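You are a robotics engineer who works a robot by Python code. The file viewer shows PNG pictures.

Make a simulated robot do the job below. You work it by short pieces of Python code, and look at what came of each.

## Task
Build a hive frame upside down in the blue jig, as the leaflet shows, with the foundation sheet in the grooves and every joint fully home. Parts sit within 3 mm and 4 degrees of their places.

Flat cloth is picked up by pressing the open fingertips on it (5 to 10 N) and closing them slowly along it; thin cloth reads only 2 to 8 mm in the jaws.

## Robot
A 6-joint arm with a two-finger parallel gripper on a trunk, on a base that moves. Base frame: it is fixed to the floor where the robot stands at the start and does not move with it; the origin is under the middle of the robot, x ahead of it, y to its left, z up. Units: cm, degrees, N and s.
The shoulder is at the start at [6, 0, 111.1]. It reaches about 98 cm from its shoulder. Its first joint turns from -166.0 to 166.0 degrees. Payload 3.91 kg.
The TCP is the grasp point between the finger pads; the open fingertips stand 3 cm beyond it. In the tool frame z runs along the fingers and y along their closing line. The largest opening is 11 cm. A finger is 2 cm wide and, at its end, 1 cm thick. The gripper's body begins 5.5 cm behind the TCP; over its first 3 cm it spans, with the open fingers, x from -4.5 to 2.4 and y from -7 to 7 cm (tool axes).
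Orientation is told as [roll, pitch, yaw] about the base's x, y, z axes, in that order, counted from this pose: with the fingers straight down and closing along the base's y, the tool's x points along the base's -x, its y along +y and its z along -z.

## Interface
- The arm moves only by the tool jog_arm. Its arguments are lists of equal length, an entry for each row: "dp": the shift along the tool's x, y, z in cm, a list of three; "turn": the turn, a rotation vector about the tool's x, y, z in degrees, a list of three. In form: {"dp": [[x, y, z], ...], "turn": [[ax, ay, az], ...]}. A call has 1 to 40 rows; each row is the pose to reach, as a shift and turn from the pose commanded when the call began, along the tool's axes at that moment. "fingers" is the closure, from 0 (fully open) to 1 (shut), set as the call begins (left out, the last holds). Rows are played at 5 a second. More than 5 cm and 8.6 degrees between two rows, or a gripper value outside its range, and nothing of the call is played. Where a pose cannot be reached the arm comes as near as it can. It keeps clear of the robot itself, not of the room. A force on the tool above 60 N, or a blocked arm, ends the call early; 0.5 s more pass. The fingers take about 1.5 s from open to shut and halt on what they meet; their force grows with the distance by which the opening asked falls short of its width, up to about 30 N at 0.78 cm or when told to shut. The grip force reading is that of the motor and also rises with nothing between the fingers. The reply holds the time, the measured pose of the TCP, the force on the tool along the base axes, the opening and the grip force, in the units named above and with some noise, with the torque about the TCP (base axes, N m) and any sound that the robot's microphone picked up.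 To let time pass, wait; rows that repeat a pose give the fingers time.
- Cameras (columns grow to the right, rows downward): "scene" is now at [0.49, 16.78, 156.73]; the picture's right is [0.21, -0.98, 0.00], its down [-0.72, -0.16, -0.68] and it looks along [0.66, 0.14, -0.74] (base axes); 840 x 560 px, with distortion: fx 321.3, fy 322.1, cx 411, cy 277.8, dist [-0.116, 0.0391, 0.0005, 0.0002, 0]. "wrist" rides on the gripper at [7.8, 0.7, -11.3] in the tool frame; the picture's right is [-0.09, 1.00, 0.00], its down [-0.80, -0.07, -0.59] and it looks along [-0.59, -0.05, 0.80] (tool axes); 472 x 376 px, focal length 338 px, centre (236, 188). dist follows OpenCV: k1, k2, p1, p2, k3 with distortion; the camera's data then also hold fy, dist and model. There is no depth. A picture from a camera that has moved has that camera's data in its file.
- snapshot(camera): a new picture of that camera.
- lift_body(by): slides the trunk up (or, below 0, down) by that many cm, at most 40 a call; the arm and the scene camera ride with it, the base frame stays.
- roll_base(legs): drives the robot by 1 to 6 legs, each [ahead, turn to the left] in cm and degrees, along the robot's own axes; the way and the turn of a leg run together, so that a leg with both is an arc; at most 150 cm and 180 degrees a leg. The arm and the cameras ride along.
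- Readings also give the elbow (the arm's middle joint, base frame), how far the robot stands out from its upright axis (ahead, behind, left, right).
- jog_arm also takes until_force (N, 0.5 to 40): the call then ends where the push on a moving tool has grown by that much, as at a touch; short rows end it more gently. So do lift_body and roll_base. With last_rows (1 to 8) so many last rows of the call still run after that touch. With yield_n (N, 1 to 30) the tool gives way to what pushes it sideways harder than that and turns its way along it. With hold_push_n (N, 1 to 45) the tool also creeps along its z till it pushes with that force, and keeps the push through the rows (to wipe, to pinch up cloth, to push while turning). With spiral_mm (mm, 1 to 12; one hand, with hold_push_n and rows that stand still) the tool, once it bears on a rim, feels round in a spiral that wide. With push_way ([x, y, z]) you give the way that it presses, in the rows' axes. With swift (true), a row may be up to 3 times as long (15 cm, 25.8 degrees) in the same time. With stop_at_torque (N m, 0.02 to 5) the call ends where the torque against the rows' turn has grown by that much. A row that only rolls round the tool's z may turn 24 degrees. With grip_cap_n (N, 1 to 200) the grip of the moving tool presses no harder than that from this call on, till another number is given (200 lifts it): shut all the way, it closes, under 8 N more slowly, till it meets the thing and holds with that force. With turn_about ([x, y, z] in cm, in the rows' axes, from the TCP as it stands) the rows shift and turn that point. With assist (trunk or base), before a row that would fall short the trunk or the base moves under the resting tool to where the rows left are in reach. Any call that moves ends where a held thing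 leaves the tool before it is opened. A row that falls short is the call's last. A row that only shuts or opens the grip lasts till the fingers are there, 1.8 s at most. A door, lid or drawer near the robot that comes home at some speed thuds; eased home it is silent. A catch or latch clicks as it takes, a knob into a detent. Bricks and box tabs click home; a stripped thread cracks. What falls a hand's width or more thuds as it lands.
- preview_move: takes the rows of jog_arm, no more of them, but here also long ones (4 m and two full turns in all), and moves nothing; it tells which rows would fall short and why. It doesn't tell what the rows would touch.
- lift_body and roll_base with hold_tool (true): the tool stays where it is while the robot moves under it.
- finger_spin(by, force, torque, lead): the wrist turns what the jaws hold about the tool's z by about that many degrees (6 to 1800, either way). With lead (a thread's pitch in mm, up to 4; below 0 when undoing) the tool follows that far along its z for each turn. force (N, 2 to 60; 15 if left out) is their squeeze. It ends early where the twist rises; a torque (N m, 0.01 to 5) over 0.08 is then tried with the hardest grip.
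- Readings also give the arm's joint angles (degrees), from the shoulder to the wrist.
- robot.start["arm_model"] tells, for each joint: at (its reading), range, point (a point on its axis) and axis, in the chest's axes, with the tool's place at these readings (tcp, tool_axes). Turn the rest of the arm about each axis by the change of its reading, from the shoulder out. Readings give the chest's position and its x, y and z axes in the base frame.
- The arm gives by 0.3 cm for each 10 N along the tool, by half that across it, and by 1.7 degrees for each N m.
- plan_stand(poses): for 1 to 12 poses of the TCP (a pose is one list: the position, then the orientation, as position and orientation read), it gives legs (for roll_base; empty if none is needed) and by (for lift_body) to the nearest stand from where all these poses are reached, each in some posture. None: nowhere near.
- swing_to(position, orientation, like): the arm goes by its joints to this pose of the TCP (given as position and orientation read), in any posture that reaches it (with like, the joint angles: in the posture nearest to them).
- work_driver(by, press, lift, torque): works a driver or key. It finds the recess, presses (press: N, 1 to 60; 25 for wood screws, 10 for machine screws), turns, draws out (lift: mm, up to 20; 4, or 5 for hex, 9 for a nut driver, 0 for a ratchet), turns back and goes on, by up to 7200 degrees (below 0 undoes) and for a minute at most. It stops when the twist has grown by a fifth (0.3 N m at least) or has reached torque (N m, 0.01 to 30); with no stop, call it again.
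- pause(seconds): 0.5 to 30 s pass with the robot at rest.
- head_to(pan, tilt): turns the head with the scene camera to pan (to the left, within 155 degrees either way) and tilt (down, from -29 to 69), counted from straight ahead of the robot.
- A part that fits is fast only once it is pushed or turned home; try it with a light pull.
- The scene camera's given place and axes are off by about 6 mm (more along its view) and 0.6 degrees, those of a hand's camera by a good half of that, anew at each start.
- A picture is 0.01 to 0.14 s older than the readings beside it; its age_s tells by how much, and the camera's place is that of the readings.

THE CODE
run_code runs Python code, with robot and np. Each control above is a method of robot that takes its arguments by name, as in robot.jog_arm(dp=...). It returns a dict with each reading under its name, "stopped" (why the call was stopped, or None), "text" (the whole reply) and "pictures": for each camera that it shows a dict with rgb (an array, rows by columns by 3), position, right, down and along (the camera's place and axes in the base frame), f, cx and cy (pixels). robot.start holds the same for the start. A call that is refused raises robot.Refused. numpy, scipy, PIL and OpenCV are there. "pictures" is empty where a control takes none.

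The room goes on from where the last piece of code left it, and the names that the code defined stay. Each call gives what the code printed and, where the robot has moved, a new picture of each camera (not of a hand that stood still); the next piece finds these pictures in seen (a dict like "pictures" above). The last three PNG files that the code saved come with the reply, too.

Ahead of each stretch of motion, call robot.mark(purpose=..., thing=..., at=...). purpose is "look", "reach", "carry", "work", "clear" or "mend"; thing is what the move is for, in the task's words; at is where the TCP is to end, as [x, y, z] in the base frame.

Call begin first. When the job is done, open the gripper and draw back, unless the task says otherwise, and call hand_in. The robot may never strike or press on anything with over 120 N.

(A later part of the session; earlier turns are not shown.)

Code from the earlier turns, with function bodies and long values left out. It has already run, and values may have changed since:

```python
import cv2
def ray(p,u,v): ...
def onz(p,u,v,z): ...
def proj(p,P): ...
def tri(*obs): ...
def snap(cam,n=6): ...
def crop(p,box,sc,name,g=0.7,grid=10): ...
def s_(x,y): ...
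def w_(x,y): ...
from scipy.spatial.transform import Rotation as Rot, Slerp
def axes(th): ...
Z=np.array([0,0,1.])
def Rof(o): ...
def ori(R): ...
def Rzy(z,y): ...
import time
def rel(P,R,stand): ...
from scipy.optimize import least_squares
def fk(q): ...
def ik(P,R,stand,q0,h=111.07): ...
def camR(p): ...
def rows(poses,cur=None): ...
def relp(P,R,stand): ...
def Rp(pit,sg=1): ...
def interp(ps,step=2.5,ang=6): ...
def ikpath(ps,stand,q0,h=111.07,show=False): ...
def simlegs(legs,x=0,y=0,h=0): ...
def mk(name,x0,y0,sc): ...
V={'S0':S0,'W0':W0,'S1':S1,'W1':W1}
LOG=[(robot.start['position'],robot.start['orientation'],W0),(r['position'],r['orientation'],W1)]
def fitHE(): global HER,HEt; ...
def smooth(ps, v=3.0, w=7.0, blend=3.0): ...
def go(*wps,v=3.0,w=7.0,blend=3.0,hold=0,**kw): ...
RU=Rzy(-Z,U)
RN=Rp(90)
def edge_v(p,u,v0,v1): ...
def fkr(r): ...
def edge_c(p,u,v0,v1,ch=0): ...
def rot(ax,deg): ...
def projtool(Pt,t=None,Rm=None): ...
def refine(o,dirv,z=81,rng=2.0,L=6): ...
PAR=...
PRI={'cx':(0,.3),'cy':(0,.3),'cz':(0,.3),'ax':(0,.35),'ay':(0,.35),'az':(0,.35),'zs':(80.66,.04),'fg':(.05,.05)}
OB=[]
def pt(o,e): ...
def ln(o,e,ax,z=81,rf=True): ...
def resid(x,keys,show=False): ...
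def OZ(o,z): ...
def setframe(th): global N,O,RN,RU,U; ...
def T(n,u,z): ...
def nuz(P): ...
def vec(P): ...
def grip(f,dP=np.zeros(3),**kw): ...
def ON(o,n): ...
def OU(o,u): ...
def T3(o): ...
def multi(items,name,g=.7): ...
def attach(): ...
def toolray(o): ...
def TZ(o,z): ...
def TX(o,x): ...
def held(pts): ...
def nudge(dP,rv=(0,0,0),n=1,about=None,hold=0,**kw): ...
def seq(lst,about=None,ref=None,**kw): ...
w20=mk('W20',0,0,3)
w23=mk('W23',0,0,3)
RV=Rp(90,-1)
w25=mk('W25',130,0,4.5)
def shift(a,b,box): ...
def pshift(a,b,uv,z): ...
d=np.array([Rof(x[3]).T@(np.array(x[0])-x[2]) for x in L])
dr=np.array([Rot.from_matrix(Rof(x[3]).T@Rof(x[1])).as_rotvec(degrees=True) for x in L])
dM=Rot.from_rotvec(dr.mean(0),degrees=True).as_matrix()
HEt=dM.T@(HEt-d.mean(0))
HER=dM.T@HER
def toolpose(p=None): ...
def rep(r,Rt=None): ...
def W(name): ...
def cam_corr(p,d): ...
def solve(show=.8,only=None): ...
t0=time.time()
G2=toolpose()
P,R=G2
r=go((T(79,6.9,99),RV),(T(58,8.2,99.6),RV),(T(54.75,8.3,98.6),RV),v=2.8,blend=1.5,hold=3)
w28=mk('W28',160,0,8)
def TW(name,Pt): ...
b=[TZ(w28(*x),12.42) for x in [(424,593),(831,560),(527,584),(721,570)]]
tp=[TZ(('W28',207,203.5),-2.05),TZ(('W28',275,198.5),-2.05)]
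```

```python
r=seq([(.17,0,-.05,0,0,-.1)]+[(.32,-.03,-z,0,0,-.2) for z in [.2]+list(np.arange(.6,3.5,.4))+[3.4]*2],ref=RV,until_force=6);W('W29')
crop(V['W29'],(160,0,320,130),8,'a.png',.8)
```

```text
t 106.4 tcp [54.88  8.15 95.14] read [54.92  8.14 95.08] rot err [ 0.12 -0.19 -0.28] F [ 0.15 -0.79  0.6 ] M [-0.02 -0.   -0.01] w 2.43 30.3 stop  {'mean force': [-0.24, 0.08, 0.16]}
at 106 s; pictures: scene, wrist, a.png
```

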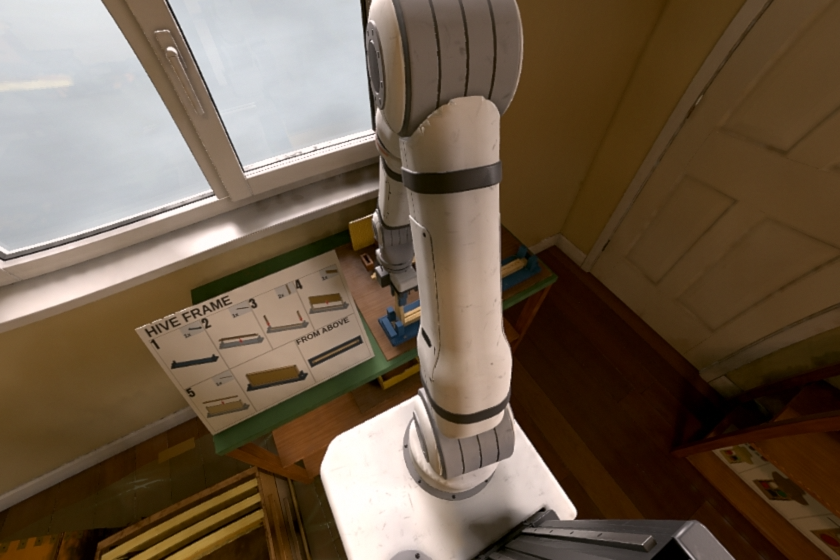

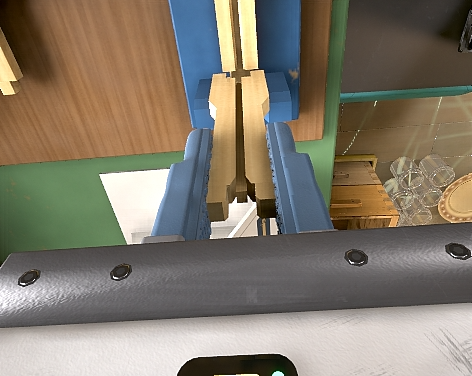

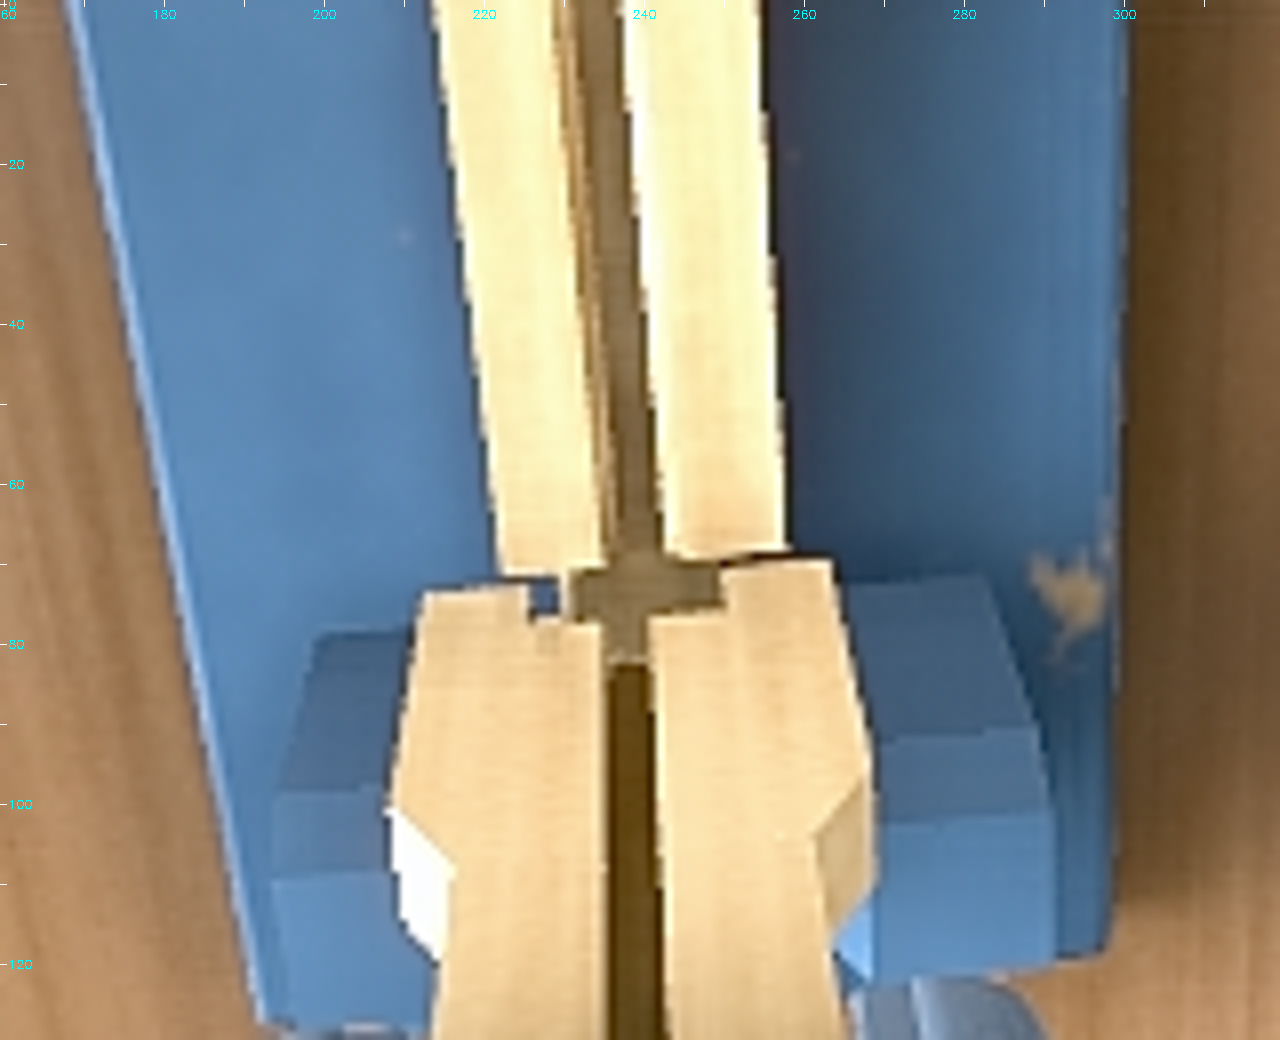

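```python
w29=mk('W29',160,0,8)
print('fork',TW('W29',b).tolist())
print('shoulder',[OZ(w29(*x),82.1).tolist() for x in [(500,578),(788,550)]])
print('post base',[OZ(w29(*x),80.4).tolist() for x in [(316,635),(982,574)]],'top',[OZ(w29(*x),85.33).tolist() for x in [(272,884),(1054,811)]])
```

```text
fork [[56.68, 7.68, 82.72], [53.13, 7.74, 82.71], [55.77, 7.69, 82.72], [54.09, 7.73, 82.72]]
shoulder [[56.05, 7.81, 82.1], [53.48, 7.81, 82.1]]
post base [[58.0, 8.71, 80.4], [51.59, 8.73, 80.4]] top [[58.0, 9.12, 85.33], [51.55, 9.1, 85.33]]
at 106 s; pictures: none, as the robot has not moved
```

```python
r=seq([(-.12,.17,-z,0,0,.5) for z in [0,.1]+list(np.arange(.3,2.8,.2))],ref=RV,until_force=8);W('W30')
print('fork',TW('W30',b).tolist())
crop(V['W30'],(180,40,310,130),8,'a.png',.8)
```

```text
t 109.8 tcp [54.92  8.39 92.98] read [54.9   8.34 93.03] rot err [ 0.09 -0.24  0.21] F [0.29 0.54 0.8 ] M [-0.02  0.01  0.02] w 2.43 30.0 stop stopped in row 14: the force on the tool changed by as much as was asked; the commanded po {}
fork [[56.73, 7.92, 80.57], [53.18, 7.95, 80.55], [55.82, 7.92, 80.56], [54.14, 7.95, 80.56]]
at 110 s; pictures: scene, wrist, a.png
```

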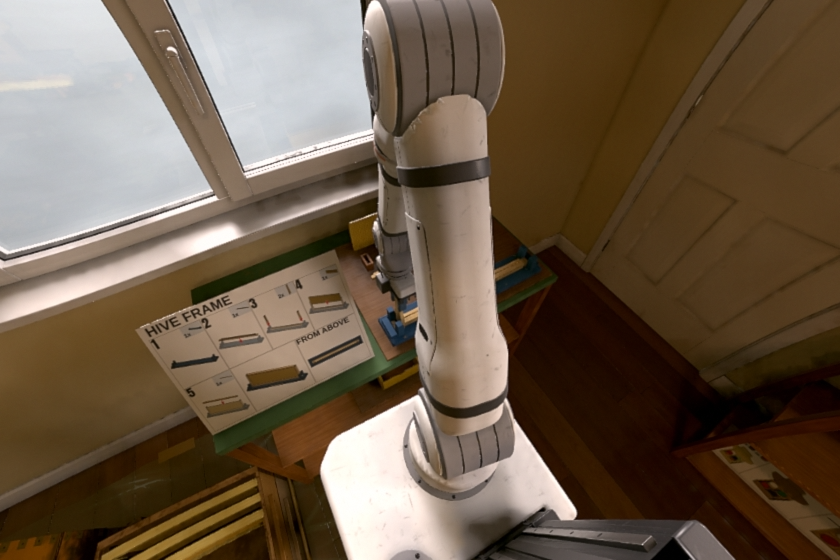

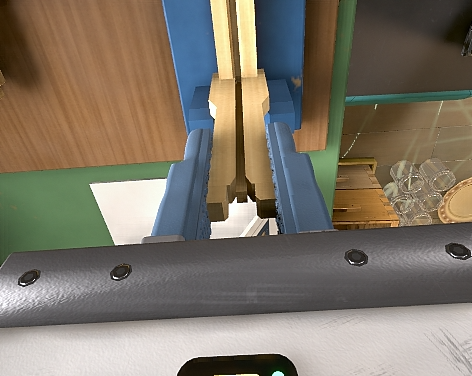

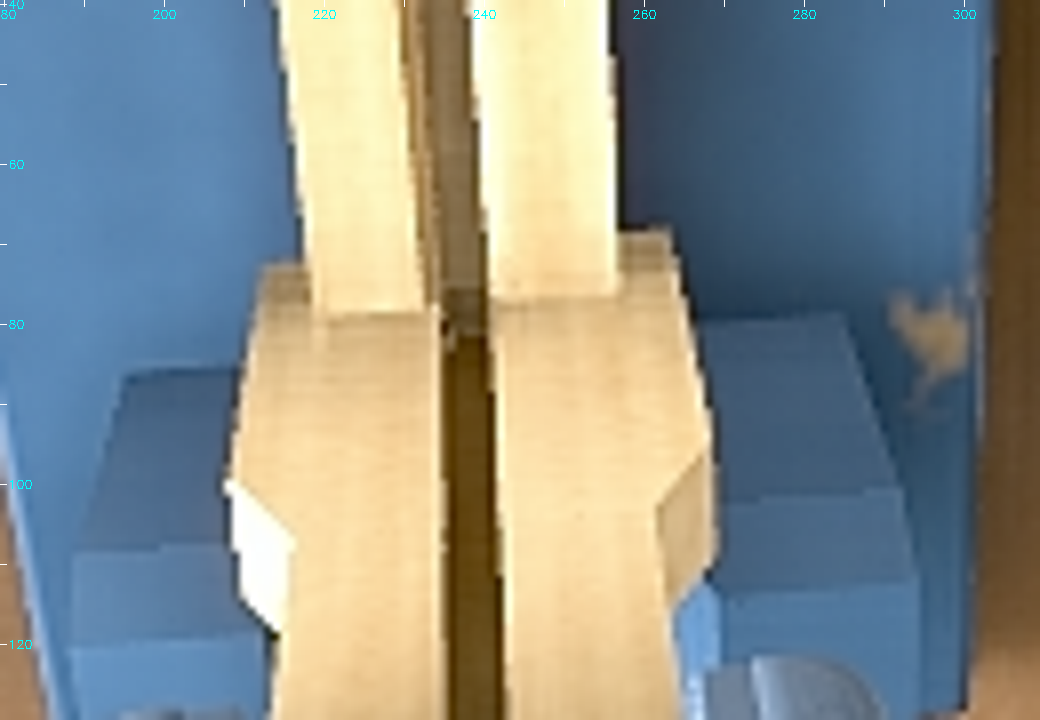

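```python
robot.mark(purpose='work',thing='left side bar',at=list(T(54.85,8.4,92.8)))
r=seq([(0,0,-z) for z in (.2,.4,.6,.8,1.0,1.0,1.0)],ref=RV);W('W31');print(r['text'][-200:])
print('fork',TW('W31',b).tolist())
crop(V['W31'],(180,40,310,130),8,'a.png',.8)
```

```text
t 111.3 tcp [54.85  8.41 92.94] read [54.83  8.45 92.88] rot err [-0.18 -0.38  0.11] F [-0.2 -1.2 26. ] M [0.03 0.08 0.01] w 2.43 30.4 stop  {'mean force': [-0.54, 0.1, 24.46]}
 16.8]
stands out: [45.5, 26.0, 26.3, 26.3]
chest position: [9.13, 19.56, 111.14]
chest axes: [[0.9558, 0.294, 0.0011], [-0.294, 0.9558, 0.0024], [-0.0004, -0.0027, 1.0]]
head pan, tilt: [-28.1, 52.1]
fork [[56.68, 7.88, 80.53], [53.14, 7.91, 80.51], [55.78, 7.89, 80.53], [54.09, 7.91, 80.52]]
at 111 s; pictures: scene, wrist, a.png
```

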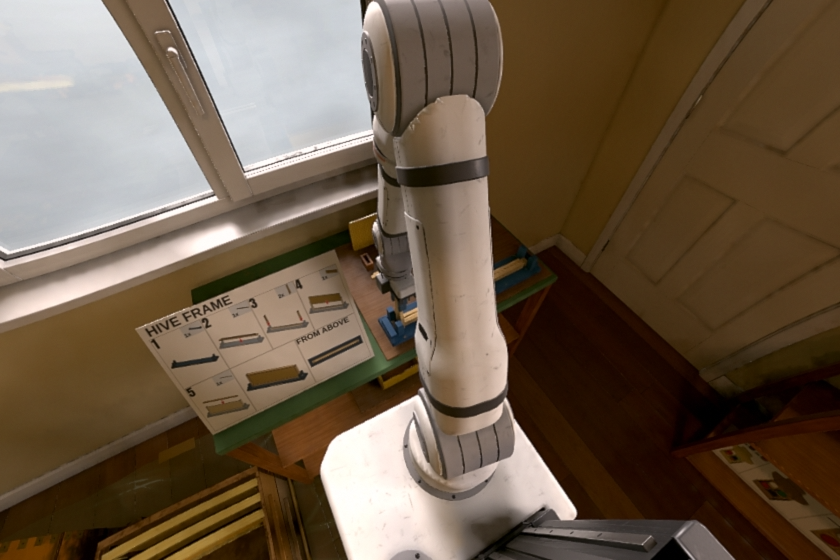

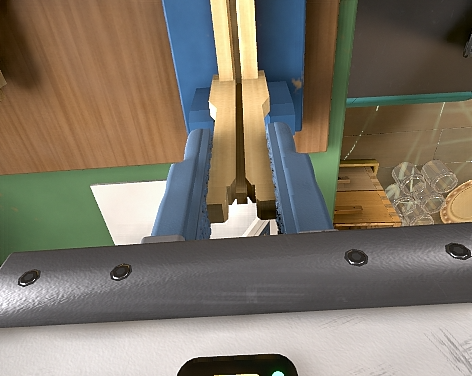

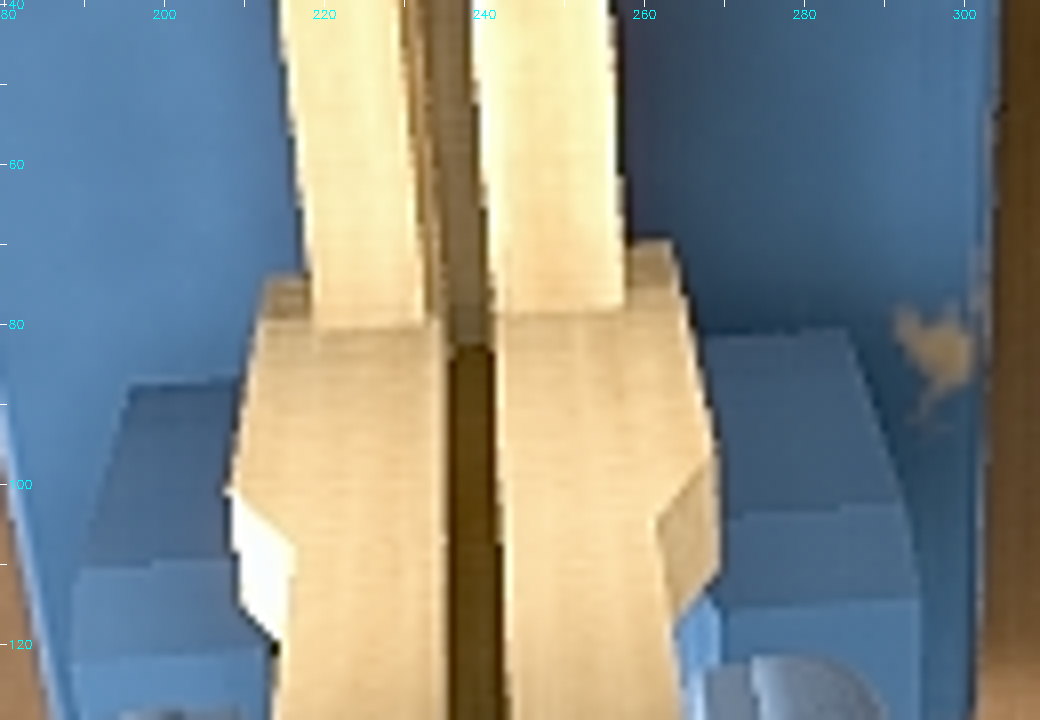

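```python
r=seq([(0,0,-z) for z in (.2,.4,.4,.4)],ref=RV);W('W32')
r=seq([(0,0,z) for z in (.4,.8,1.1,1.3,1.45,1.55,1.55,1.55,1.55)],ref=RV);W('W33')
multi([('W32',(190,50,290,130),6.5),('W33',(190,50,290,130),6.5)],'a.png',.9)
```

```text
t 112.2 tcp [54.82  8.55 92.28] read [54.76  8.55 92.31] rot err [-0.1  -0.34  0.1 ] F [ 0.79 -0.48 14.7 ] M [ 0.   -0.02 -0.01] w 2.43 30.5 stop  {'mean force': [0.3, -0.54, 22.74]}
t 114.1 tcp [54.66  8.29 93.26] read [54.65  8.28 93.25] rot err [-0.02 -0.04  0.12] F [-0.12  0.89 -0.2 ] M [ 0.05 -0.02  0.02] w 2.44 30.0 stop  {'mean force': [-0.2, 0.16, -0.37]}
at 114 s; pictures: scene, wrist, a.png
```

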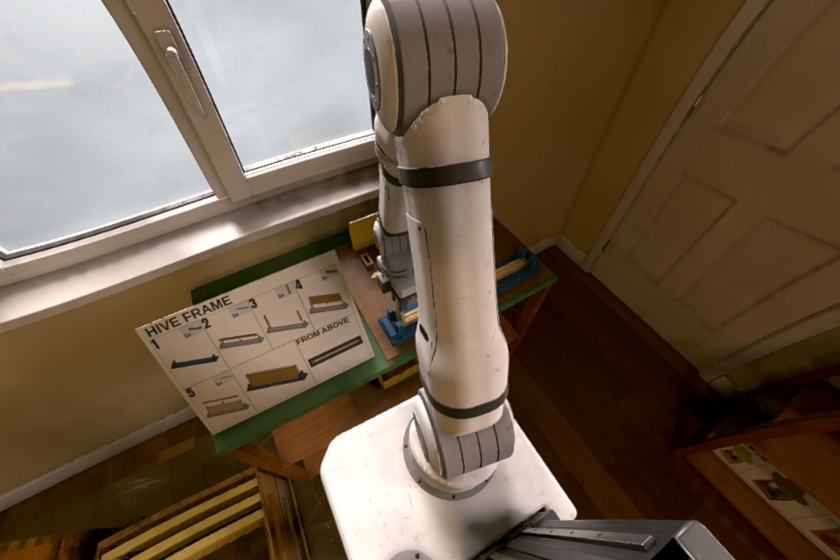

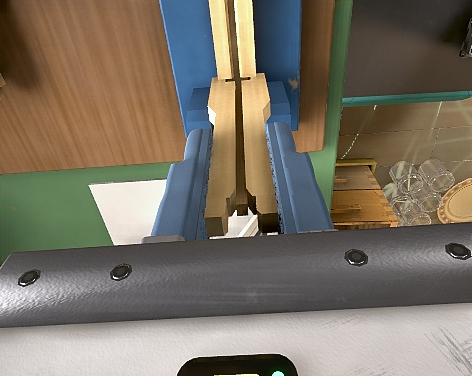

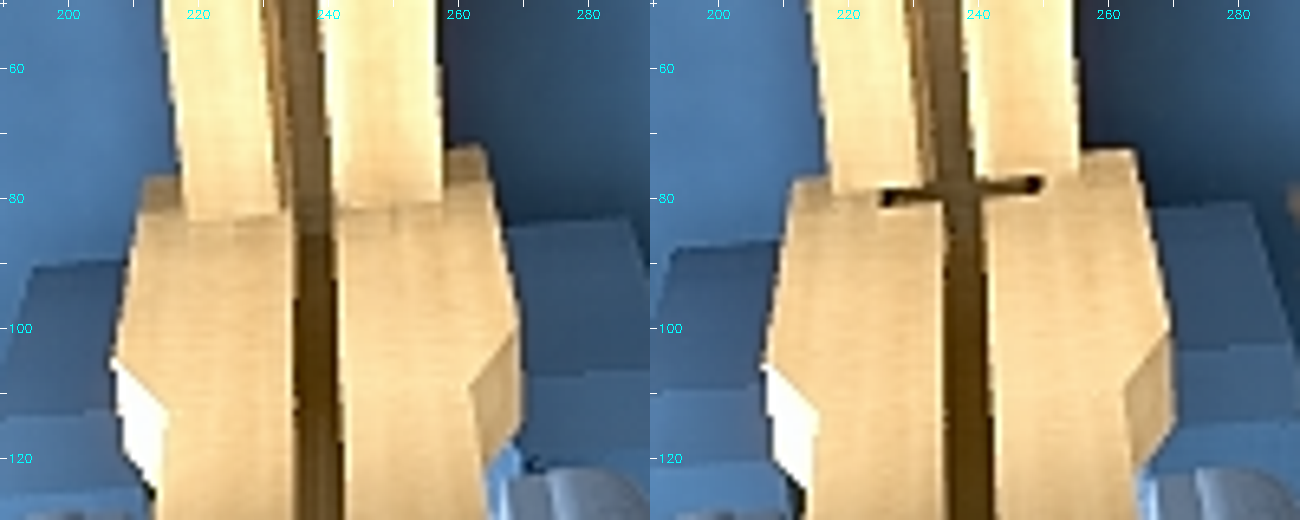

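```python
robot.mark(purpose='work',thing='left side bar',at=list(T(54.8,8.4,92.3)))
r=seq([(0,0,.4),(.08,.05,.4),(.08,.05,0),(.08,.05,-.3),(.08,.05,-.55),(.08,.05,-.65),(.08,.05,-.65)],ref=RV)
for i in range(7):
    r=seq([(0,0,-.16)]*3,ref=RV)
    if r['mean force'][2]>17: break
W('W34')
crop(V['W34'],(190,50,290,130),8,'a.png',.9)
```

```text
t 115.8 tcp [54.74  8.48 92.42] read [54.79  8.38 92.38] rot err [-0.06 -0.1   0.09] F [ 0.56 -0.83 -0.8 ] M [-0.03 -0.03 -0.02] w 2.44 29.9 stop  {}
t 116.8 tcp [54.86  8.61 92.31] read [54.85  8.64 92.31] rot err [-0.05 -0.01  0.14] F [-0.76 -0.06  0.6 ] M [ 0.06 -0.03 -0.02] w 2.44 29.9 stop  {'mean force': [0.01, -0.17, -0.12]}
t 117.5 tcp [54.77  8.47 92.26] read [54.64  8.47 92.24] rot err [-0.07 -0.04  0.2 ] F [-0.95 -0.94  2.7 ] M [-0.    0.05 -0.03] w 2.44 30.1 stop  {'mean force': [-0.26, -0.64, 0.7]}
t 118.2 tcp [54.73  8.48 92.25] read [54.62  8.43 92.23] rot err [-0.02 -0.28  0.24] F [0.13 0.38 5.  ] M [ 0.14 -0.03 -0.03] w 2.44 29.9 stop  {'mean force': [0.57, 1.19, 4.9]}
t 118.9 tcp [54.71  8.43 92.27] read [54.62  8.46 92.23] rot err [-0.2  -0.3   0.18] F [-0.03 -0.09  8.4 ] M [-0.06  0.05  0.03] w 2.44 30.3 stop  {'mean force': [0.01, -0.59, 7.8]}
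t 119.6 tcp [54.71  8.43 92.26] read [54.62  8.47 92.23] rot err [-0.17 -0.31  0.18] F [-0.76 -0.69 13.7 ] M [-0.04  0.    0.02] w 2.44 30.0 stop  {'mean force': [0.08, -0.25, 14.01]}
t 120.3 tcp [54.8   8.42 92.22] read [54.79  8.5  92.18] rot err [-0.18 -0.31  0.13] F [-0.63  0.32 16.2 ] M [0.   0.04 0.  ] w 2.44 30.1 stop  {'mean force': [-0.4, 0.03, 16.27]}
t 121.0 tcp [54.84  8.4  92.  ] read [54.76  8.39 92.03] rot err [-0.12 -0.13  0.17] F [-0.07 -0.51 17.1 ] M [0.   0.09 0.01] w 2.48 30.1 stop  {'mean force': [-1.35, 0.01, 16.77]}
at 121 s; pictures: scene, wrist, a.png
```

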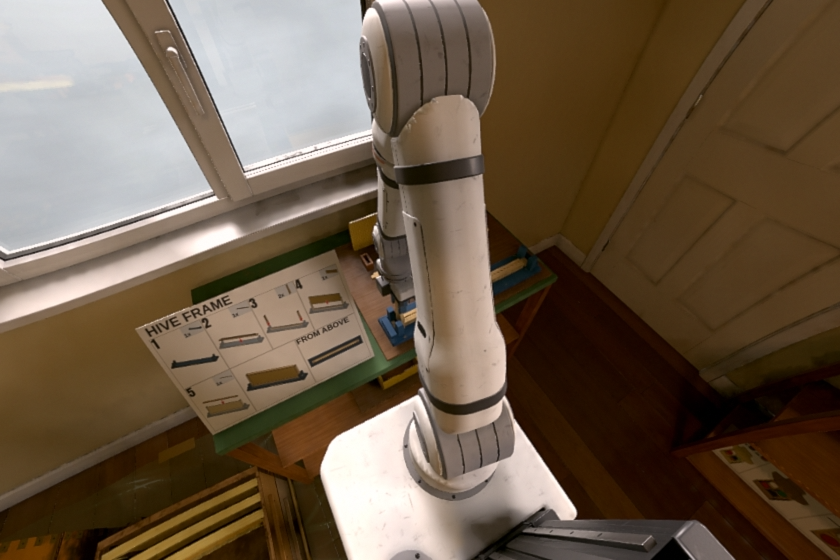

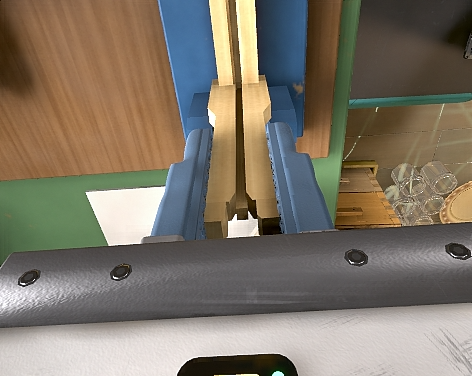

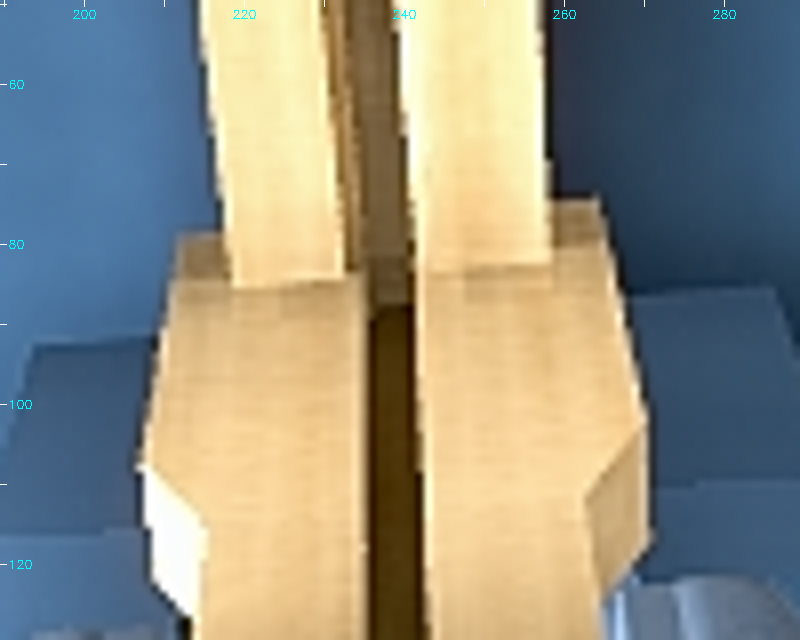

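```python
r=seq([(0,0,.3),(0,0,.58),(0,0,.58),(0,0,.58),(0,0,.58)],ref=RV);W('W35')
for i in range(2):
    r=seq([(0,0,.12)]*4,ref=RV)
    if r['mean force'][2]<-2.5: break
W('W36')
multi([('W35',(190,50,290,130),6.5),('W36',(190,50,290,130),6.5)],'a.png',.9)
```

```text
t 122.1 tcp [54.92  8.46 92.02] read [54.99  8.5  91.99] rot err [-0.44 -0.09  0.15] F [-0.43 -3.13  1.7 ] M [-0.17  0.03 -0.04] w 2.44 30.2 stop  {'mean force': [-0.01, -2.46, 1.91]}
t 123.0 tcp [54.92  8.5  92.03] read [54.99  8.53 92.  ] rot err [-0.47 -0.08  0.13] F [-0.74 -2.49 -0.4 ] M [-0.2   0.04 -0.05] w 2.44 29.8 stop  {'mean force': [-0.18, -2.72, -0.34]}
t 123.9 tcp [54.82  8.46 92.15] read [54.9   8.42 92.21] rot err [-0.39 -0.17  0.16] F [ 0.68 -1.71 -0.3 ] M [-0.14 -0.03 -0.03] w 2.44 29.9 stop  {'mean force': [0.21, -1.39, -0.25]}
at 124 s; pictures: scene, wrist, a.png
```

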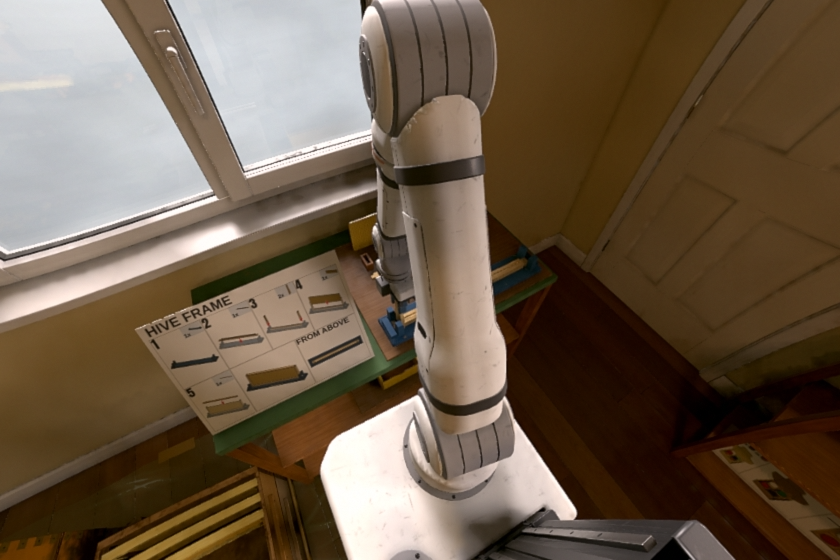

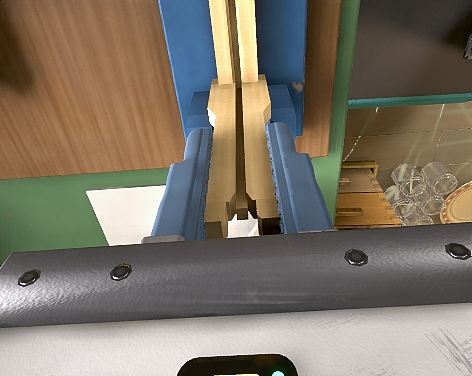

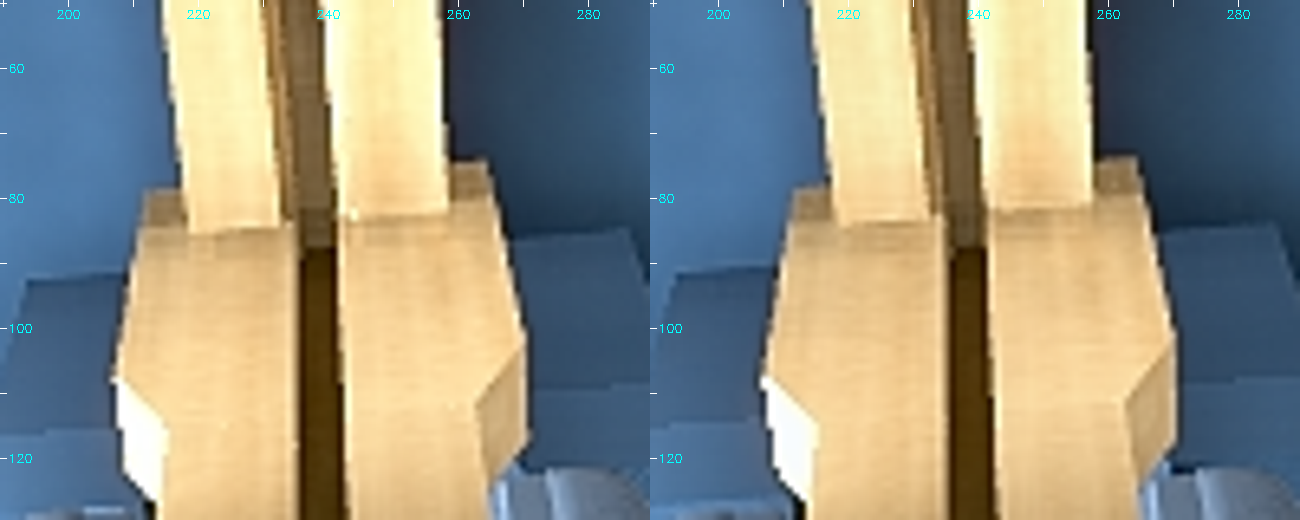

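```python
r=seq([(-.05,-.05,-.2),(-.05,-.05,-.33),(-.05,-.05,-.33)],ref=RV)
grip(1-3.6/11);W('W37')
P,R=toolpose()
r=go((T(54.8,8.4,98.9),RV),v=2)
grip(1-.9/11);W('W38')
multi([('W37',(180,40,300,250),4.5),('W38',(180,40,300,250),4.5)],'a.png',.9)
```

```text
t 124.6 tcp [54.75  8.38 92.04] read [54.79  8.38 92.08] rot err [-0.35 -0.16  0.16] F [-0.83 -1.2   4.8 ] M [-0.11  0.01  0.01] w 2.44 29.9 stop  {}
t 125.6 tcp [54.81  8.39 91.97] read [54.88  8.45 91.95] rot err None F [-1.2  -0.44 -0.4 ] M [-0.03 -0.01  0.  ] w 3.57 0.0 stop  {'mean force': [0.03, -0.0, -0.1]}
t 127.2 tcp [54.8   8.32 98.9 ] read [54.83  8.34 98.95] rot err [-0.04 -0.13  0.11] F [ 0.22  0.03 -0.4 ] M [ 0.01 -0.03  0.  ] w 3.57 0.0 stop  {}
t 128.0 tcp [54.78  8.26 98.84] read [54.73  8.26 98.9 ] rot err None F [-0.38 -0.5   0.5 ] M [-0.01  0.01 -0.02] w 0.91 0.0 stop  {'mean force': [-0.28, 0.11, 0.23]}
at 128 s; pictures: scene, wrist, a.png
```

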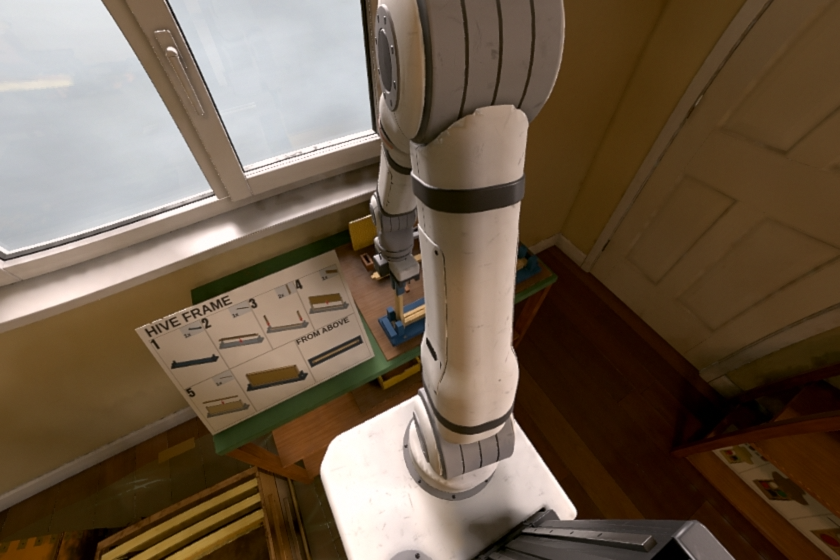

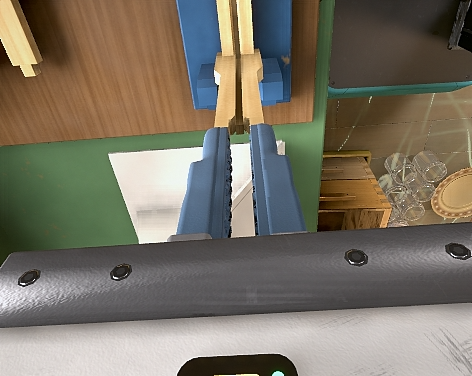

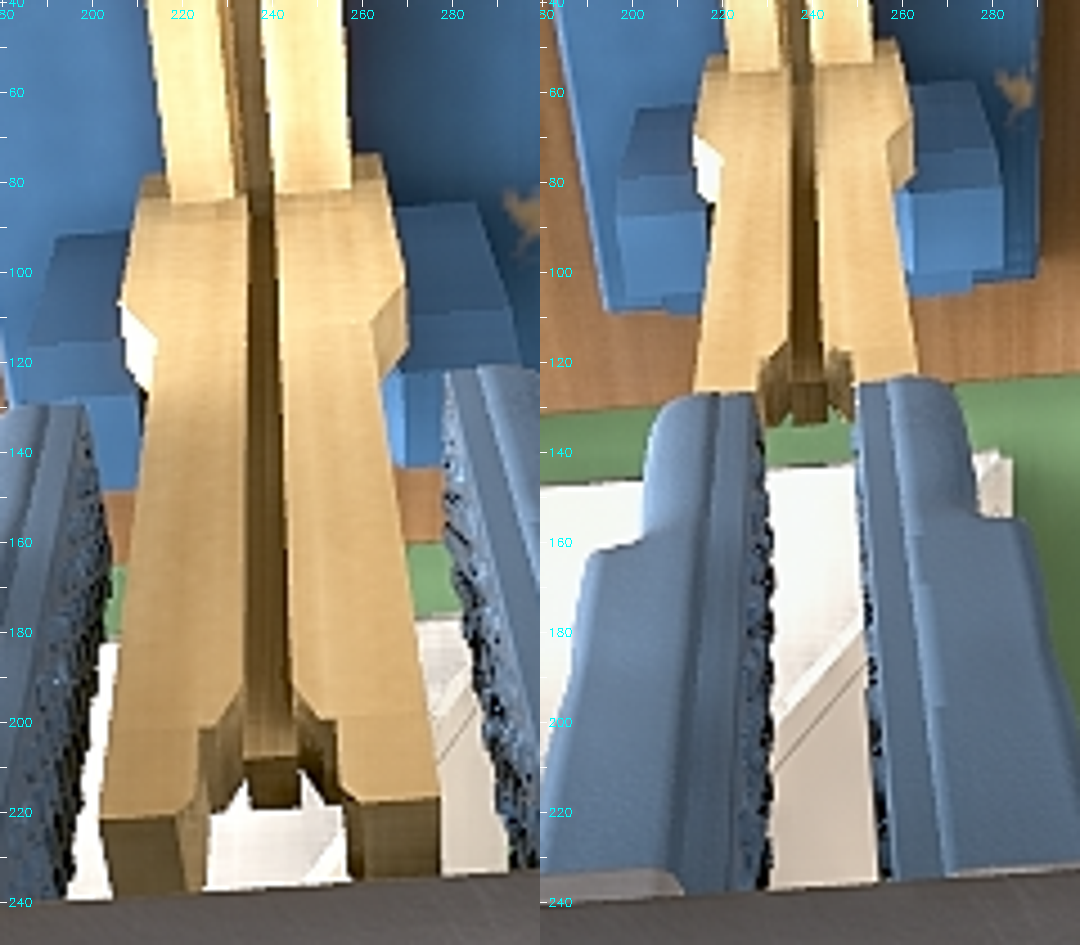

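```python
robot.mark(purpose='work',thing='left side bar',at=list(T(54.8,8.4,97.8)))
r=seq([(0,.05,-z) for z in np.arange(.3,1.9,.2)],ref=RV,until_force=4);W('W39')
r=seq([(0,0,-z) for z in (.3,.6,.9,1.2,1.45,1.6,1.6,1.6,1.6)],ref=RV);W('W40')
r=seq([(0,0,z) for z in (.5,1,1.5,1.5,1.5)],ref=RV);W('W41')
multi([('W39',(190,35,290,115),6.5),('W41',(190,35,290,115),6.5)],'a.png',.9)
```

```text
t 129.7 tcp [54.85  8.59 98.01] read [54.82  8.56 98.1 ] rot err [ 0.02 -0.13  0.15] F [-0.13 -0.06  0.7 ] M [-0.01 -0.04  0.  ] w 0.91 0.2 stop stopped in row 6: the force on the tool changed by as much as was asked; the commanded pos {}
t 131.6 tcp [54.76  8.51 97.99] read [54.75  8.5  98.  ] rot err [-0.12 -0.34  0.16] F [-0.33  2.12 41.4 ] M [-0.02  0.24  0.02] w 0.91 0.1 stop  {'mean force': [-0.49, 1.63, 41.68]}
t 133.4 tcp [54.8   8.46 97.96] read [54.78  8.45 98.02] rot err [ 0.03 -0.05  0.09] F [-0.16 -0.47  3.8 ] M [ 0.    0.06 -0.01] w 0.91 0.0 stop  {'mean force': [-0.27, -0.12, 1.43]}
at 133 s; pictures: scene, wrist, a.png
```

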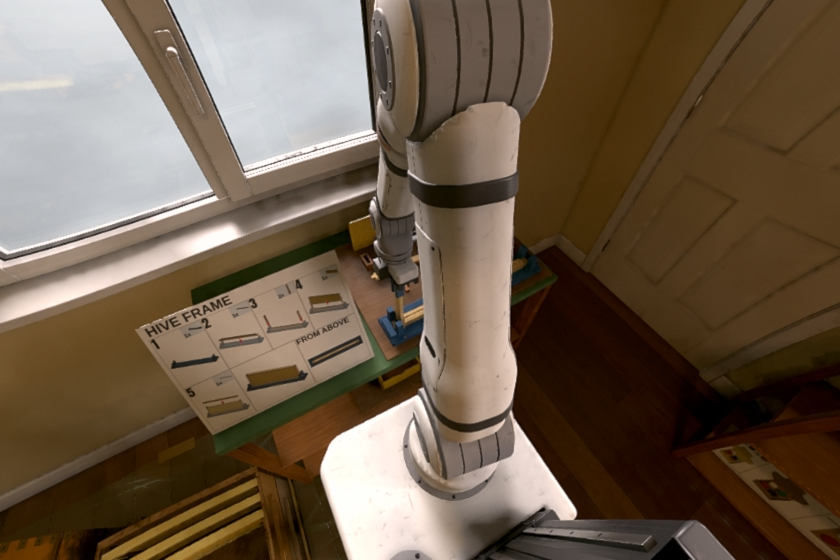

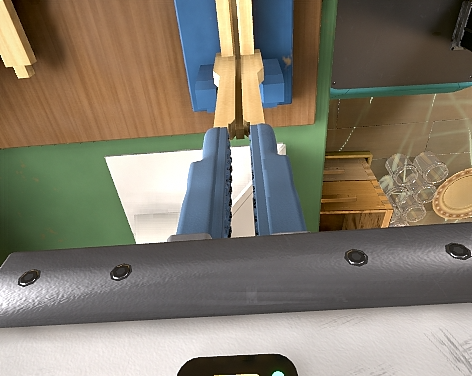

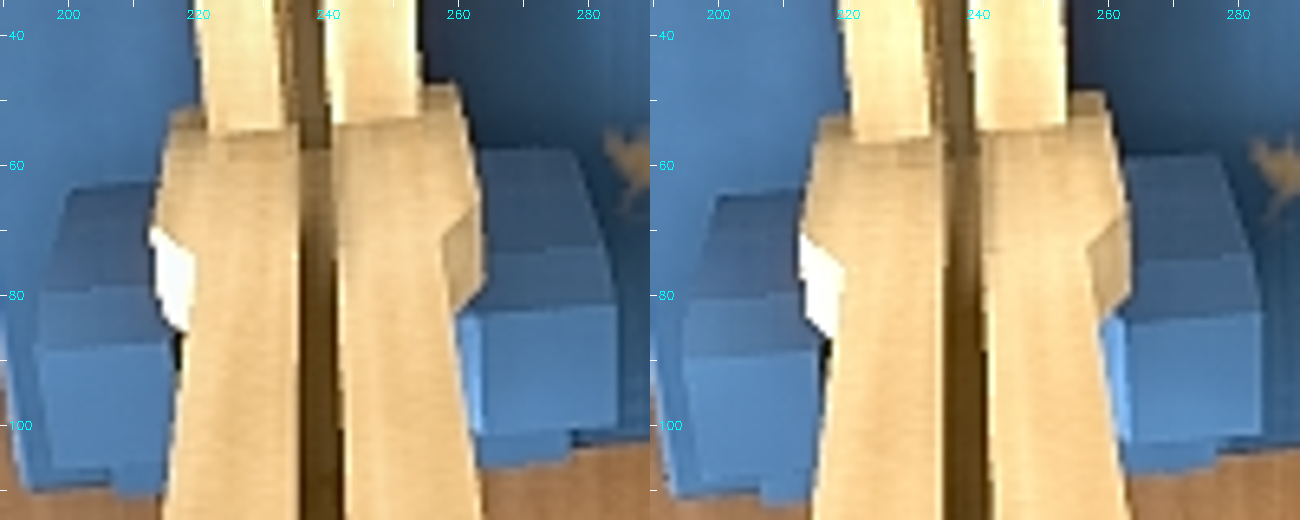

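```python
robot.mark(purpose='clear',thing='left side bar',at=list(T(54.8,8.45,100)))
r=seq([(0,0,.6),(0,0,1.8)],ref=RV)
robot.mark(purpose='reach',thing='right side bar',at=list(T(79.3,-32.95,91.3)))
r=go((T(57,5,101),RV),(T(79.3,-32.95,99.3),RV),v=3.2,blend=1.5,hold=2,fingers=1-4.6/11);W('W42');V['S42']=snap('scene');print(r['joint angles'])
crop(V['W42'],(170,20,310,150),8,'a.png',.8)
```

```text
t 134.3 tcp [54.93  8.38 99.44] read [54.86  8.37 99.47] rot err [-0.07 -0.05  0.12] F [ 0.25 -0.19 -0.3 ] M [-0.01 -0.02 -0.02] w 0.91 0.0 stop  {}
t 139.0 tcp [ 79.18 -33.02  99.77] read [ 79.2  -33.07  99.69] rot err [ 0.11 -0.07  0.1 ] F [ 0.07  1.14 -0.4 ] M [0.03 0.03 0.  ] w 4.58 0.1 stop  {'mean force': [-0.08, -0.47, 0.08]}
[38.6, 69.2, 0.0, 29.0, 0.0, 81.7, -130.4]
at 139 s; pictures: scene, wrist, a.png
```

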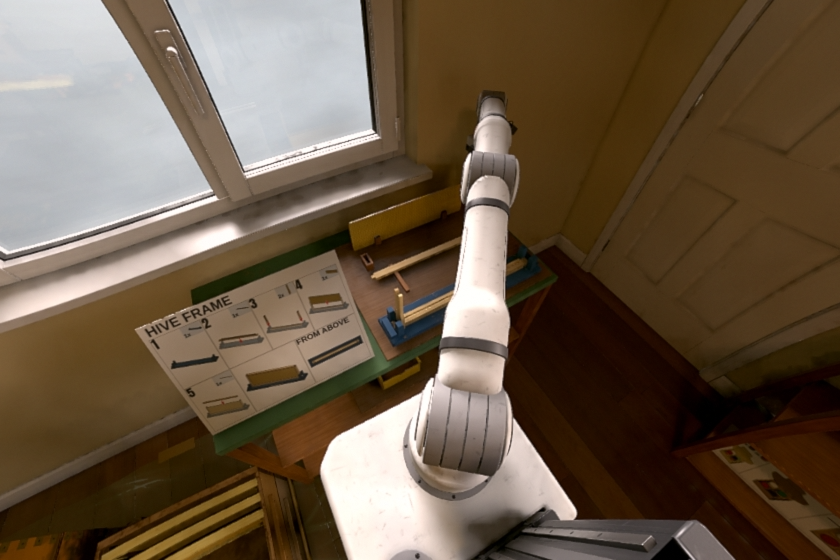

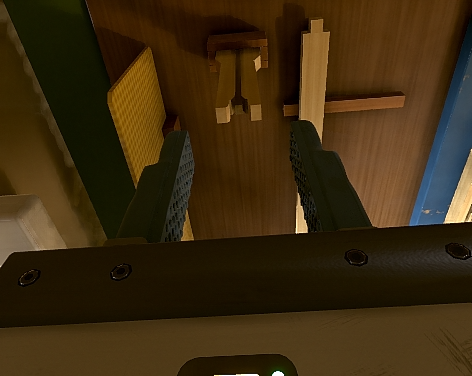

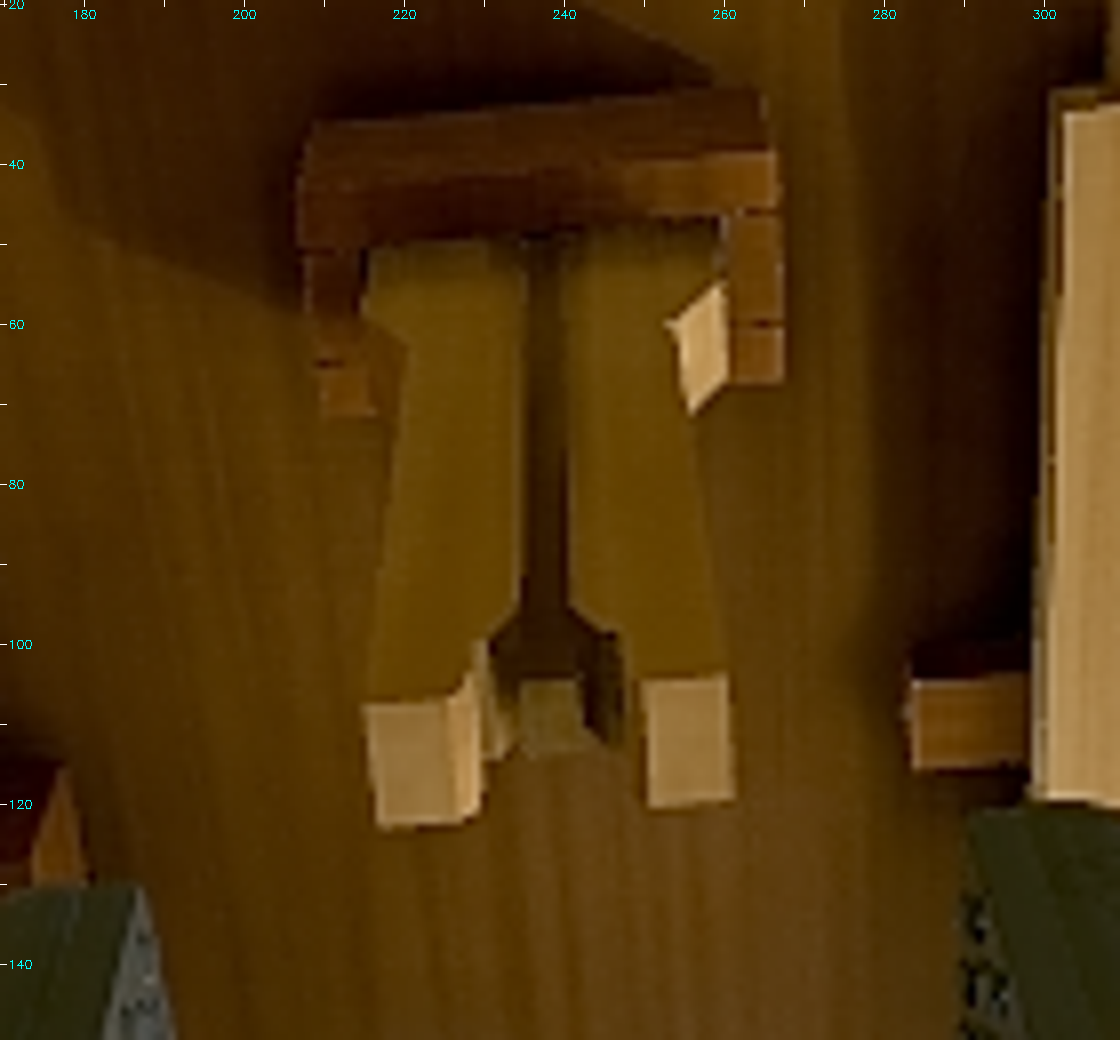

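```python
w42=mk('W42',170,20,8)
c=np.array([OZ(w42(*x),93.5) for x in [(364,705),(728,673),(378,831),(736,799)]]);print(c.tolist(),c.mean(0))
print('foot',[OZ(w42(*x),81.85).tolist() for x in [(369,250),(717,222)]])
cn,cu=c.mean(0)[:2];assert abs(cn-79.3)<.4 and abs(cu+33)<.4
r=go((T(cn,cu,96.5),RV),(T(cn,cu,91.3),RV),v=1.6,blend=1,hold=2);W('W43')
P,R=toolpose();assert np.abs(nuz(P)-[cn,cu,91.3]).max()<.4
grip(1);W('W44');G3=toolpose()
multi([('W43',(180,0,300,250),4),('W44',(180,0,300,250),4)],'a.png',.7)
```

```text
[[80.46, -33.56, 93.5], [77.97, -33.56, 93.5], [80.48, -32.61, 93.5], [77.95, -32.63, 93.5]] [ 79.215 -33.09   93.5  ]
foot [[80.98, -33.6, 81.85], [77.39, -33.55, 81.85]]
t 141.1 tcp [ 79.07 -32.96  91.04] read [ 79.07 -32.97  91.03] rot err [ 0.11 -0.02  0.05] F [-0.47  0.16  0.4 ] M [0.   0.   0.01] w 4.58 0.1 stop  {'mean force': [0.08, 0.17, 0.0]}
t 142.0 tcp [ 79.12 -33.03  91.06] read [ 79.11 -32.93  91.06] rot err None F [ 0.22 -0.29 -0.4 ] M [ 0.03 -0.04 -0.01] w 2.46 30.0 stop  {'mean force': [0.24, 0.02, 0.16]}
at 142 s; pictures: scene, wrist, a.png
```

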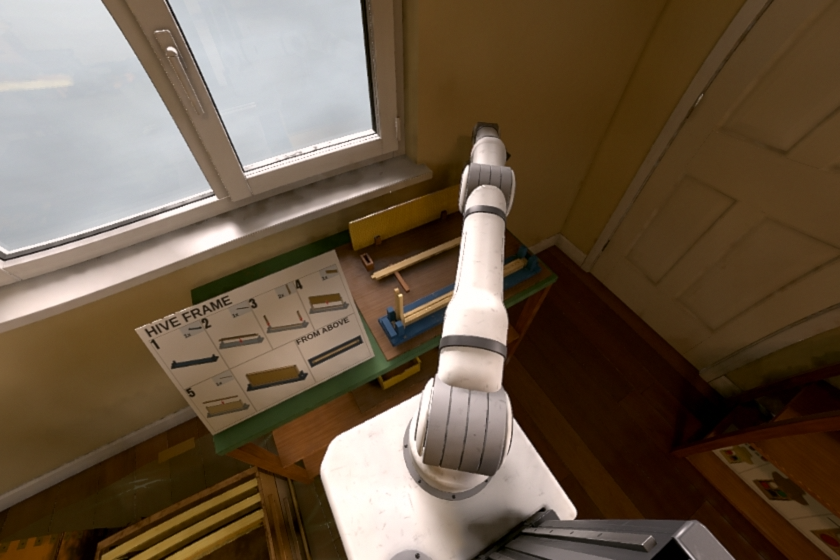

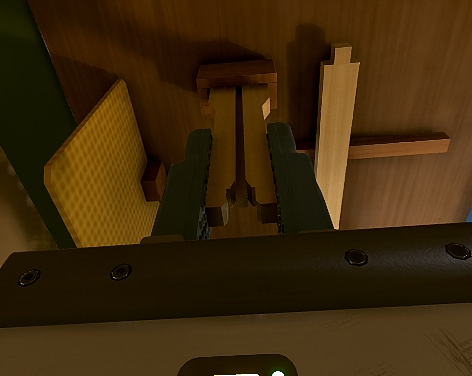

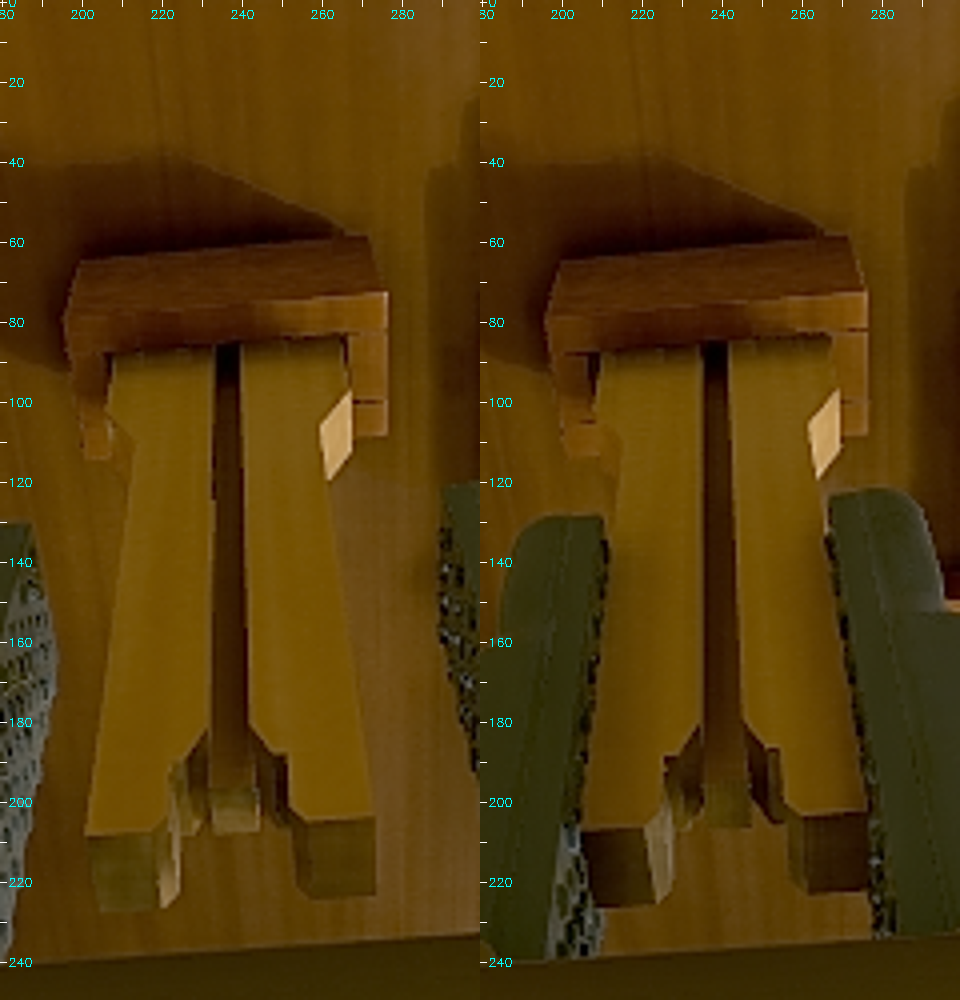

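```python
robot.mark(purpose='carry',thing='right side bar',at=list(T(54.78,-34.4,92.55)))
P,R=G3
r=go((P+3.6*Z,R),v=.9,until_force=10);assert not r['stopped']
r=go((T(77,-33,98.5),rot(Z,-10)@RV),(T(66,-33.7,99.5),RU),(T(56,-34.3,99.2),rot(Z,10)@RN),(T(54.8,-34.3,98.3),RN),v=2.8,w=7.5,blend=1.5,hold=3);W('W45');V['S45']=snap('scene')
crop(V['W45'],(160,0,320,130),8,'a.png',.7)
```

```text
t 144.0 tcp [ 79.19 -33.01  94.83] read [ 79.22 -33.05  94.8 ] rot err [ 0.02  0.02 -0.04] F [ 0.09 -0.66  0.3 ] M [-0.   -0.01 -0.01] w 2.46 29.6 stop  {}
Traceback (most recent call last):
  File "code66", line 5, in <module>
    r=go((T(77,-33,98.5),rot(Z,-10)@RV),(T(66,-33.7,99.5),RU),(T(56,-34.3,99.2),rot(Z,10)@RN),(T(54.8,-34.3,98.3),RN),v=2.8,w=7.5,blend=1.5,hold=3);W('W45');V['S45']=snap('scene')
  File "code13", line 40, in go
    assert 'every row is in reach' in pv,pv
           ^^^^^^^^^^^^^^^^^^^^^^^^^^^^^
AssertionError: would fall short: row 27, 28, 29, 30 (row 27: joint 6 at its end (1 is at the shoulder); short by 0.3 cm and 153.0 degrees; another posture of the arm reaches the last pose; with assist the robot looks for a place from which the rows are in reach)
at 144 s; pictures: scene, wrist
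```

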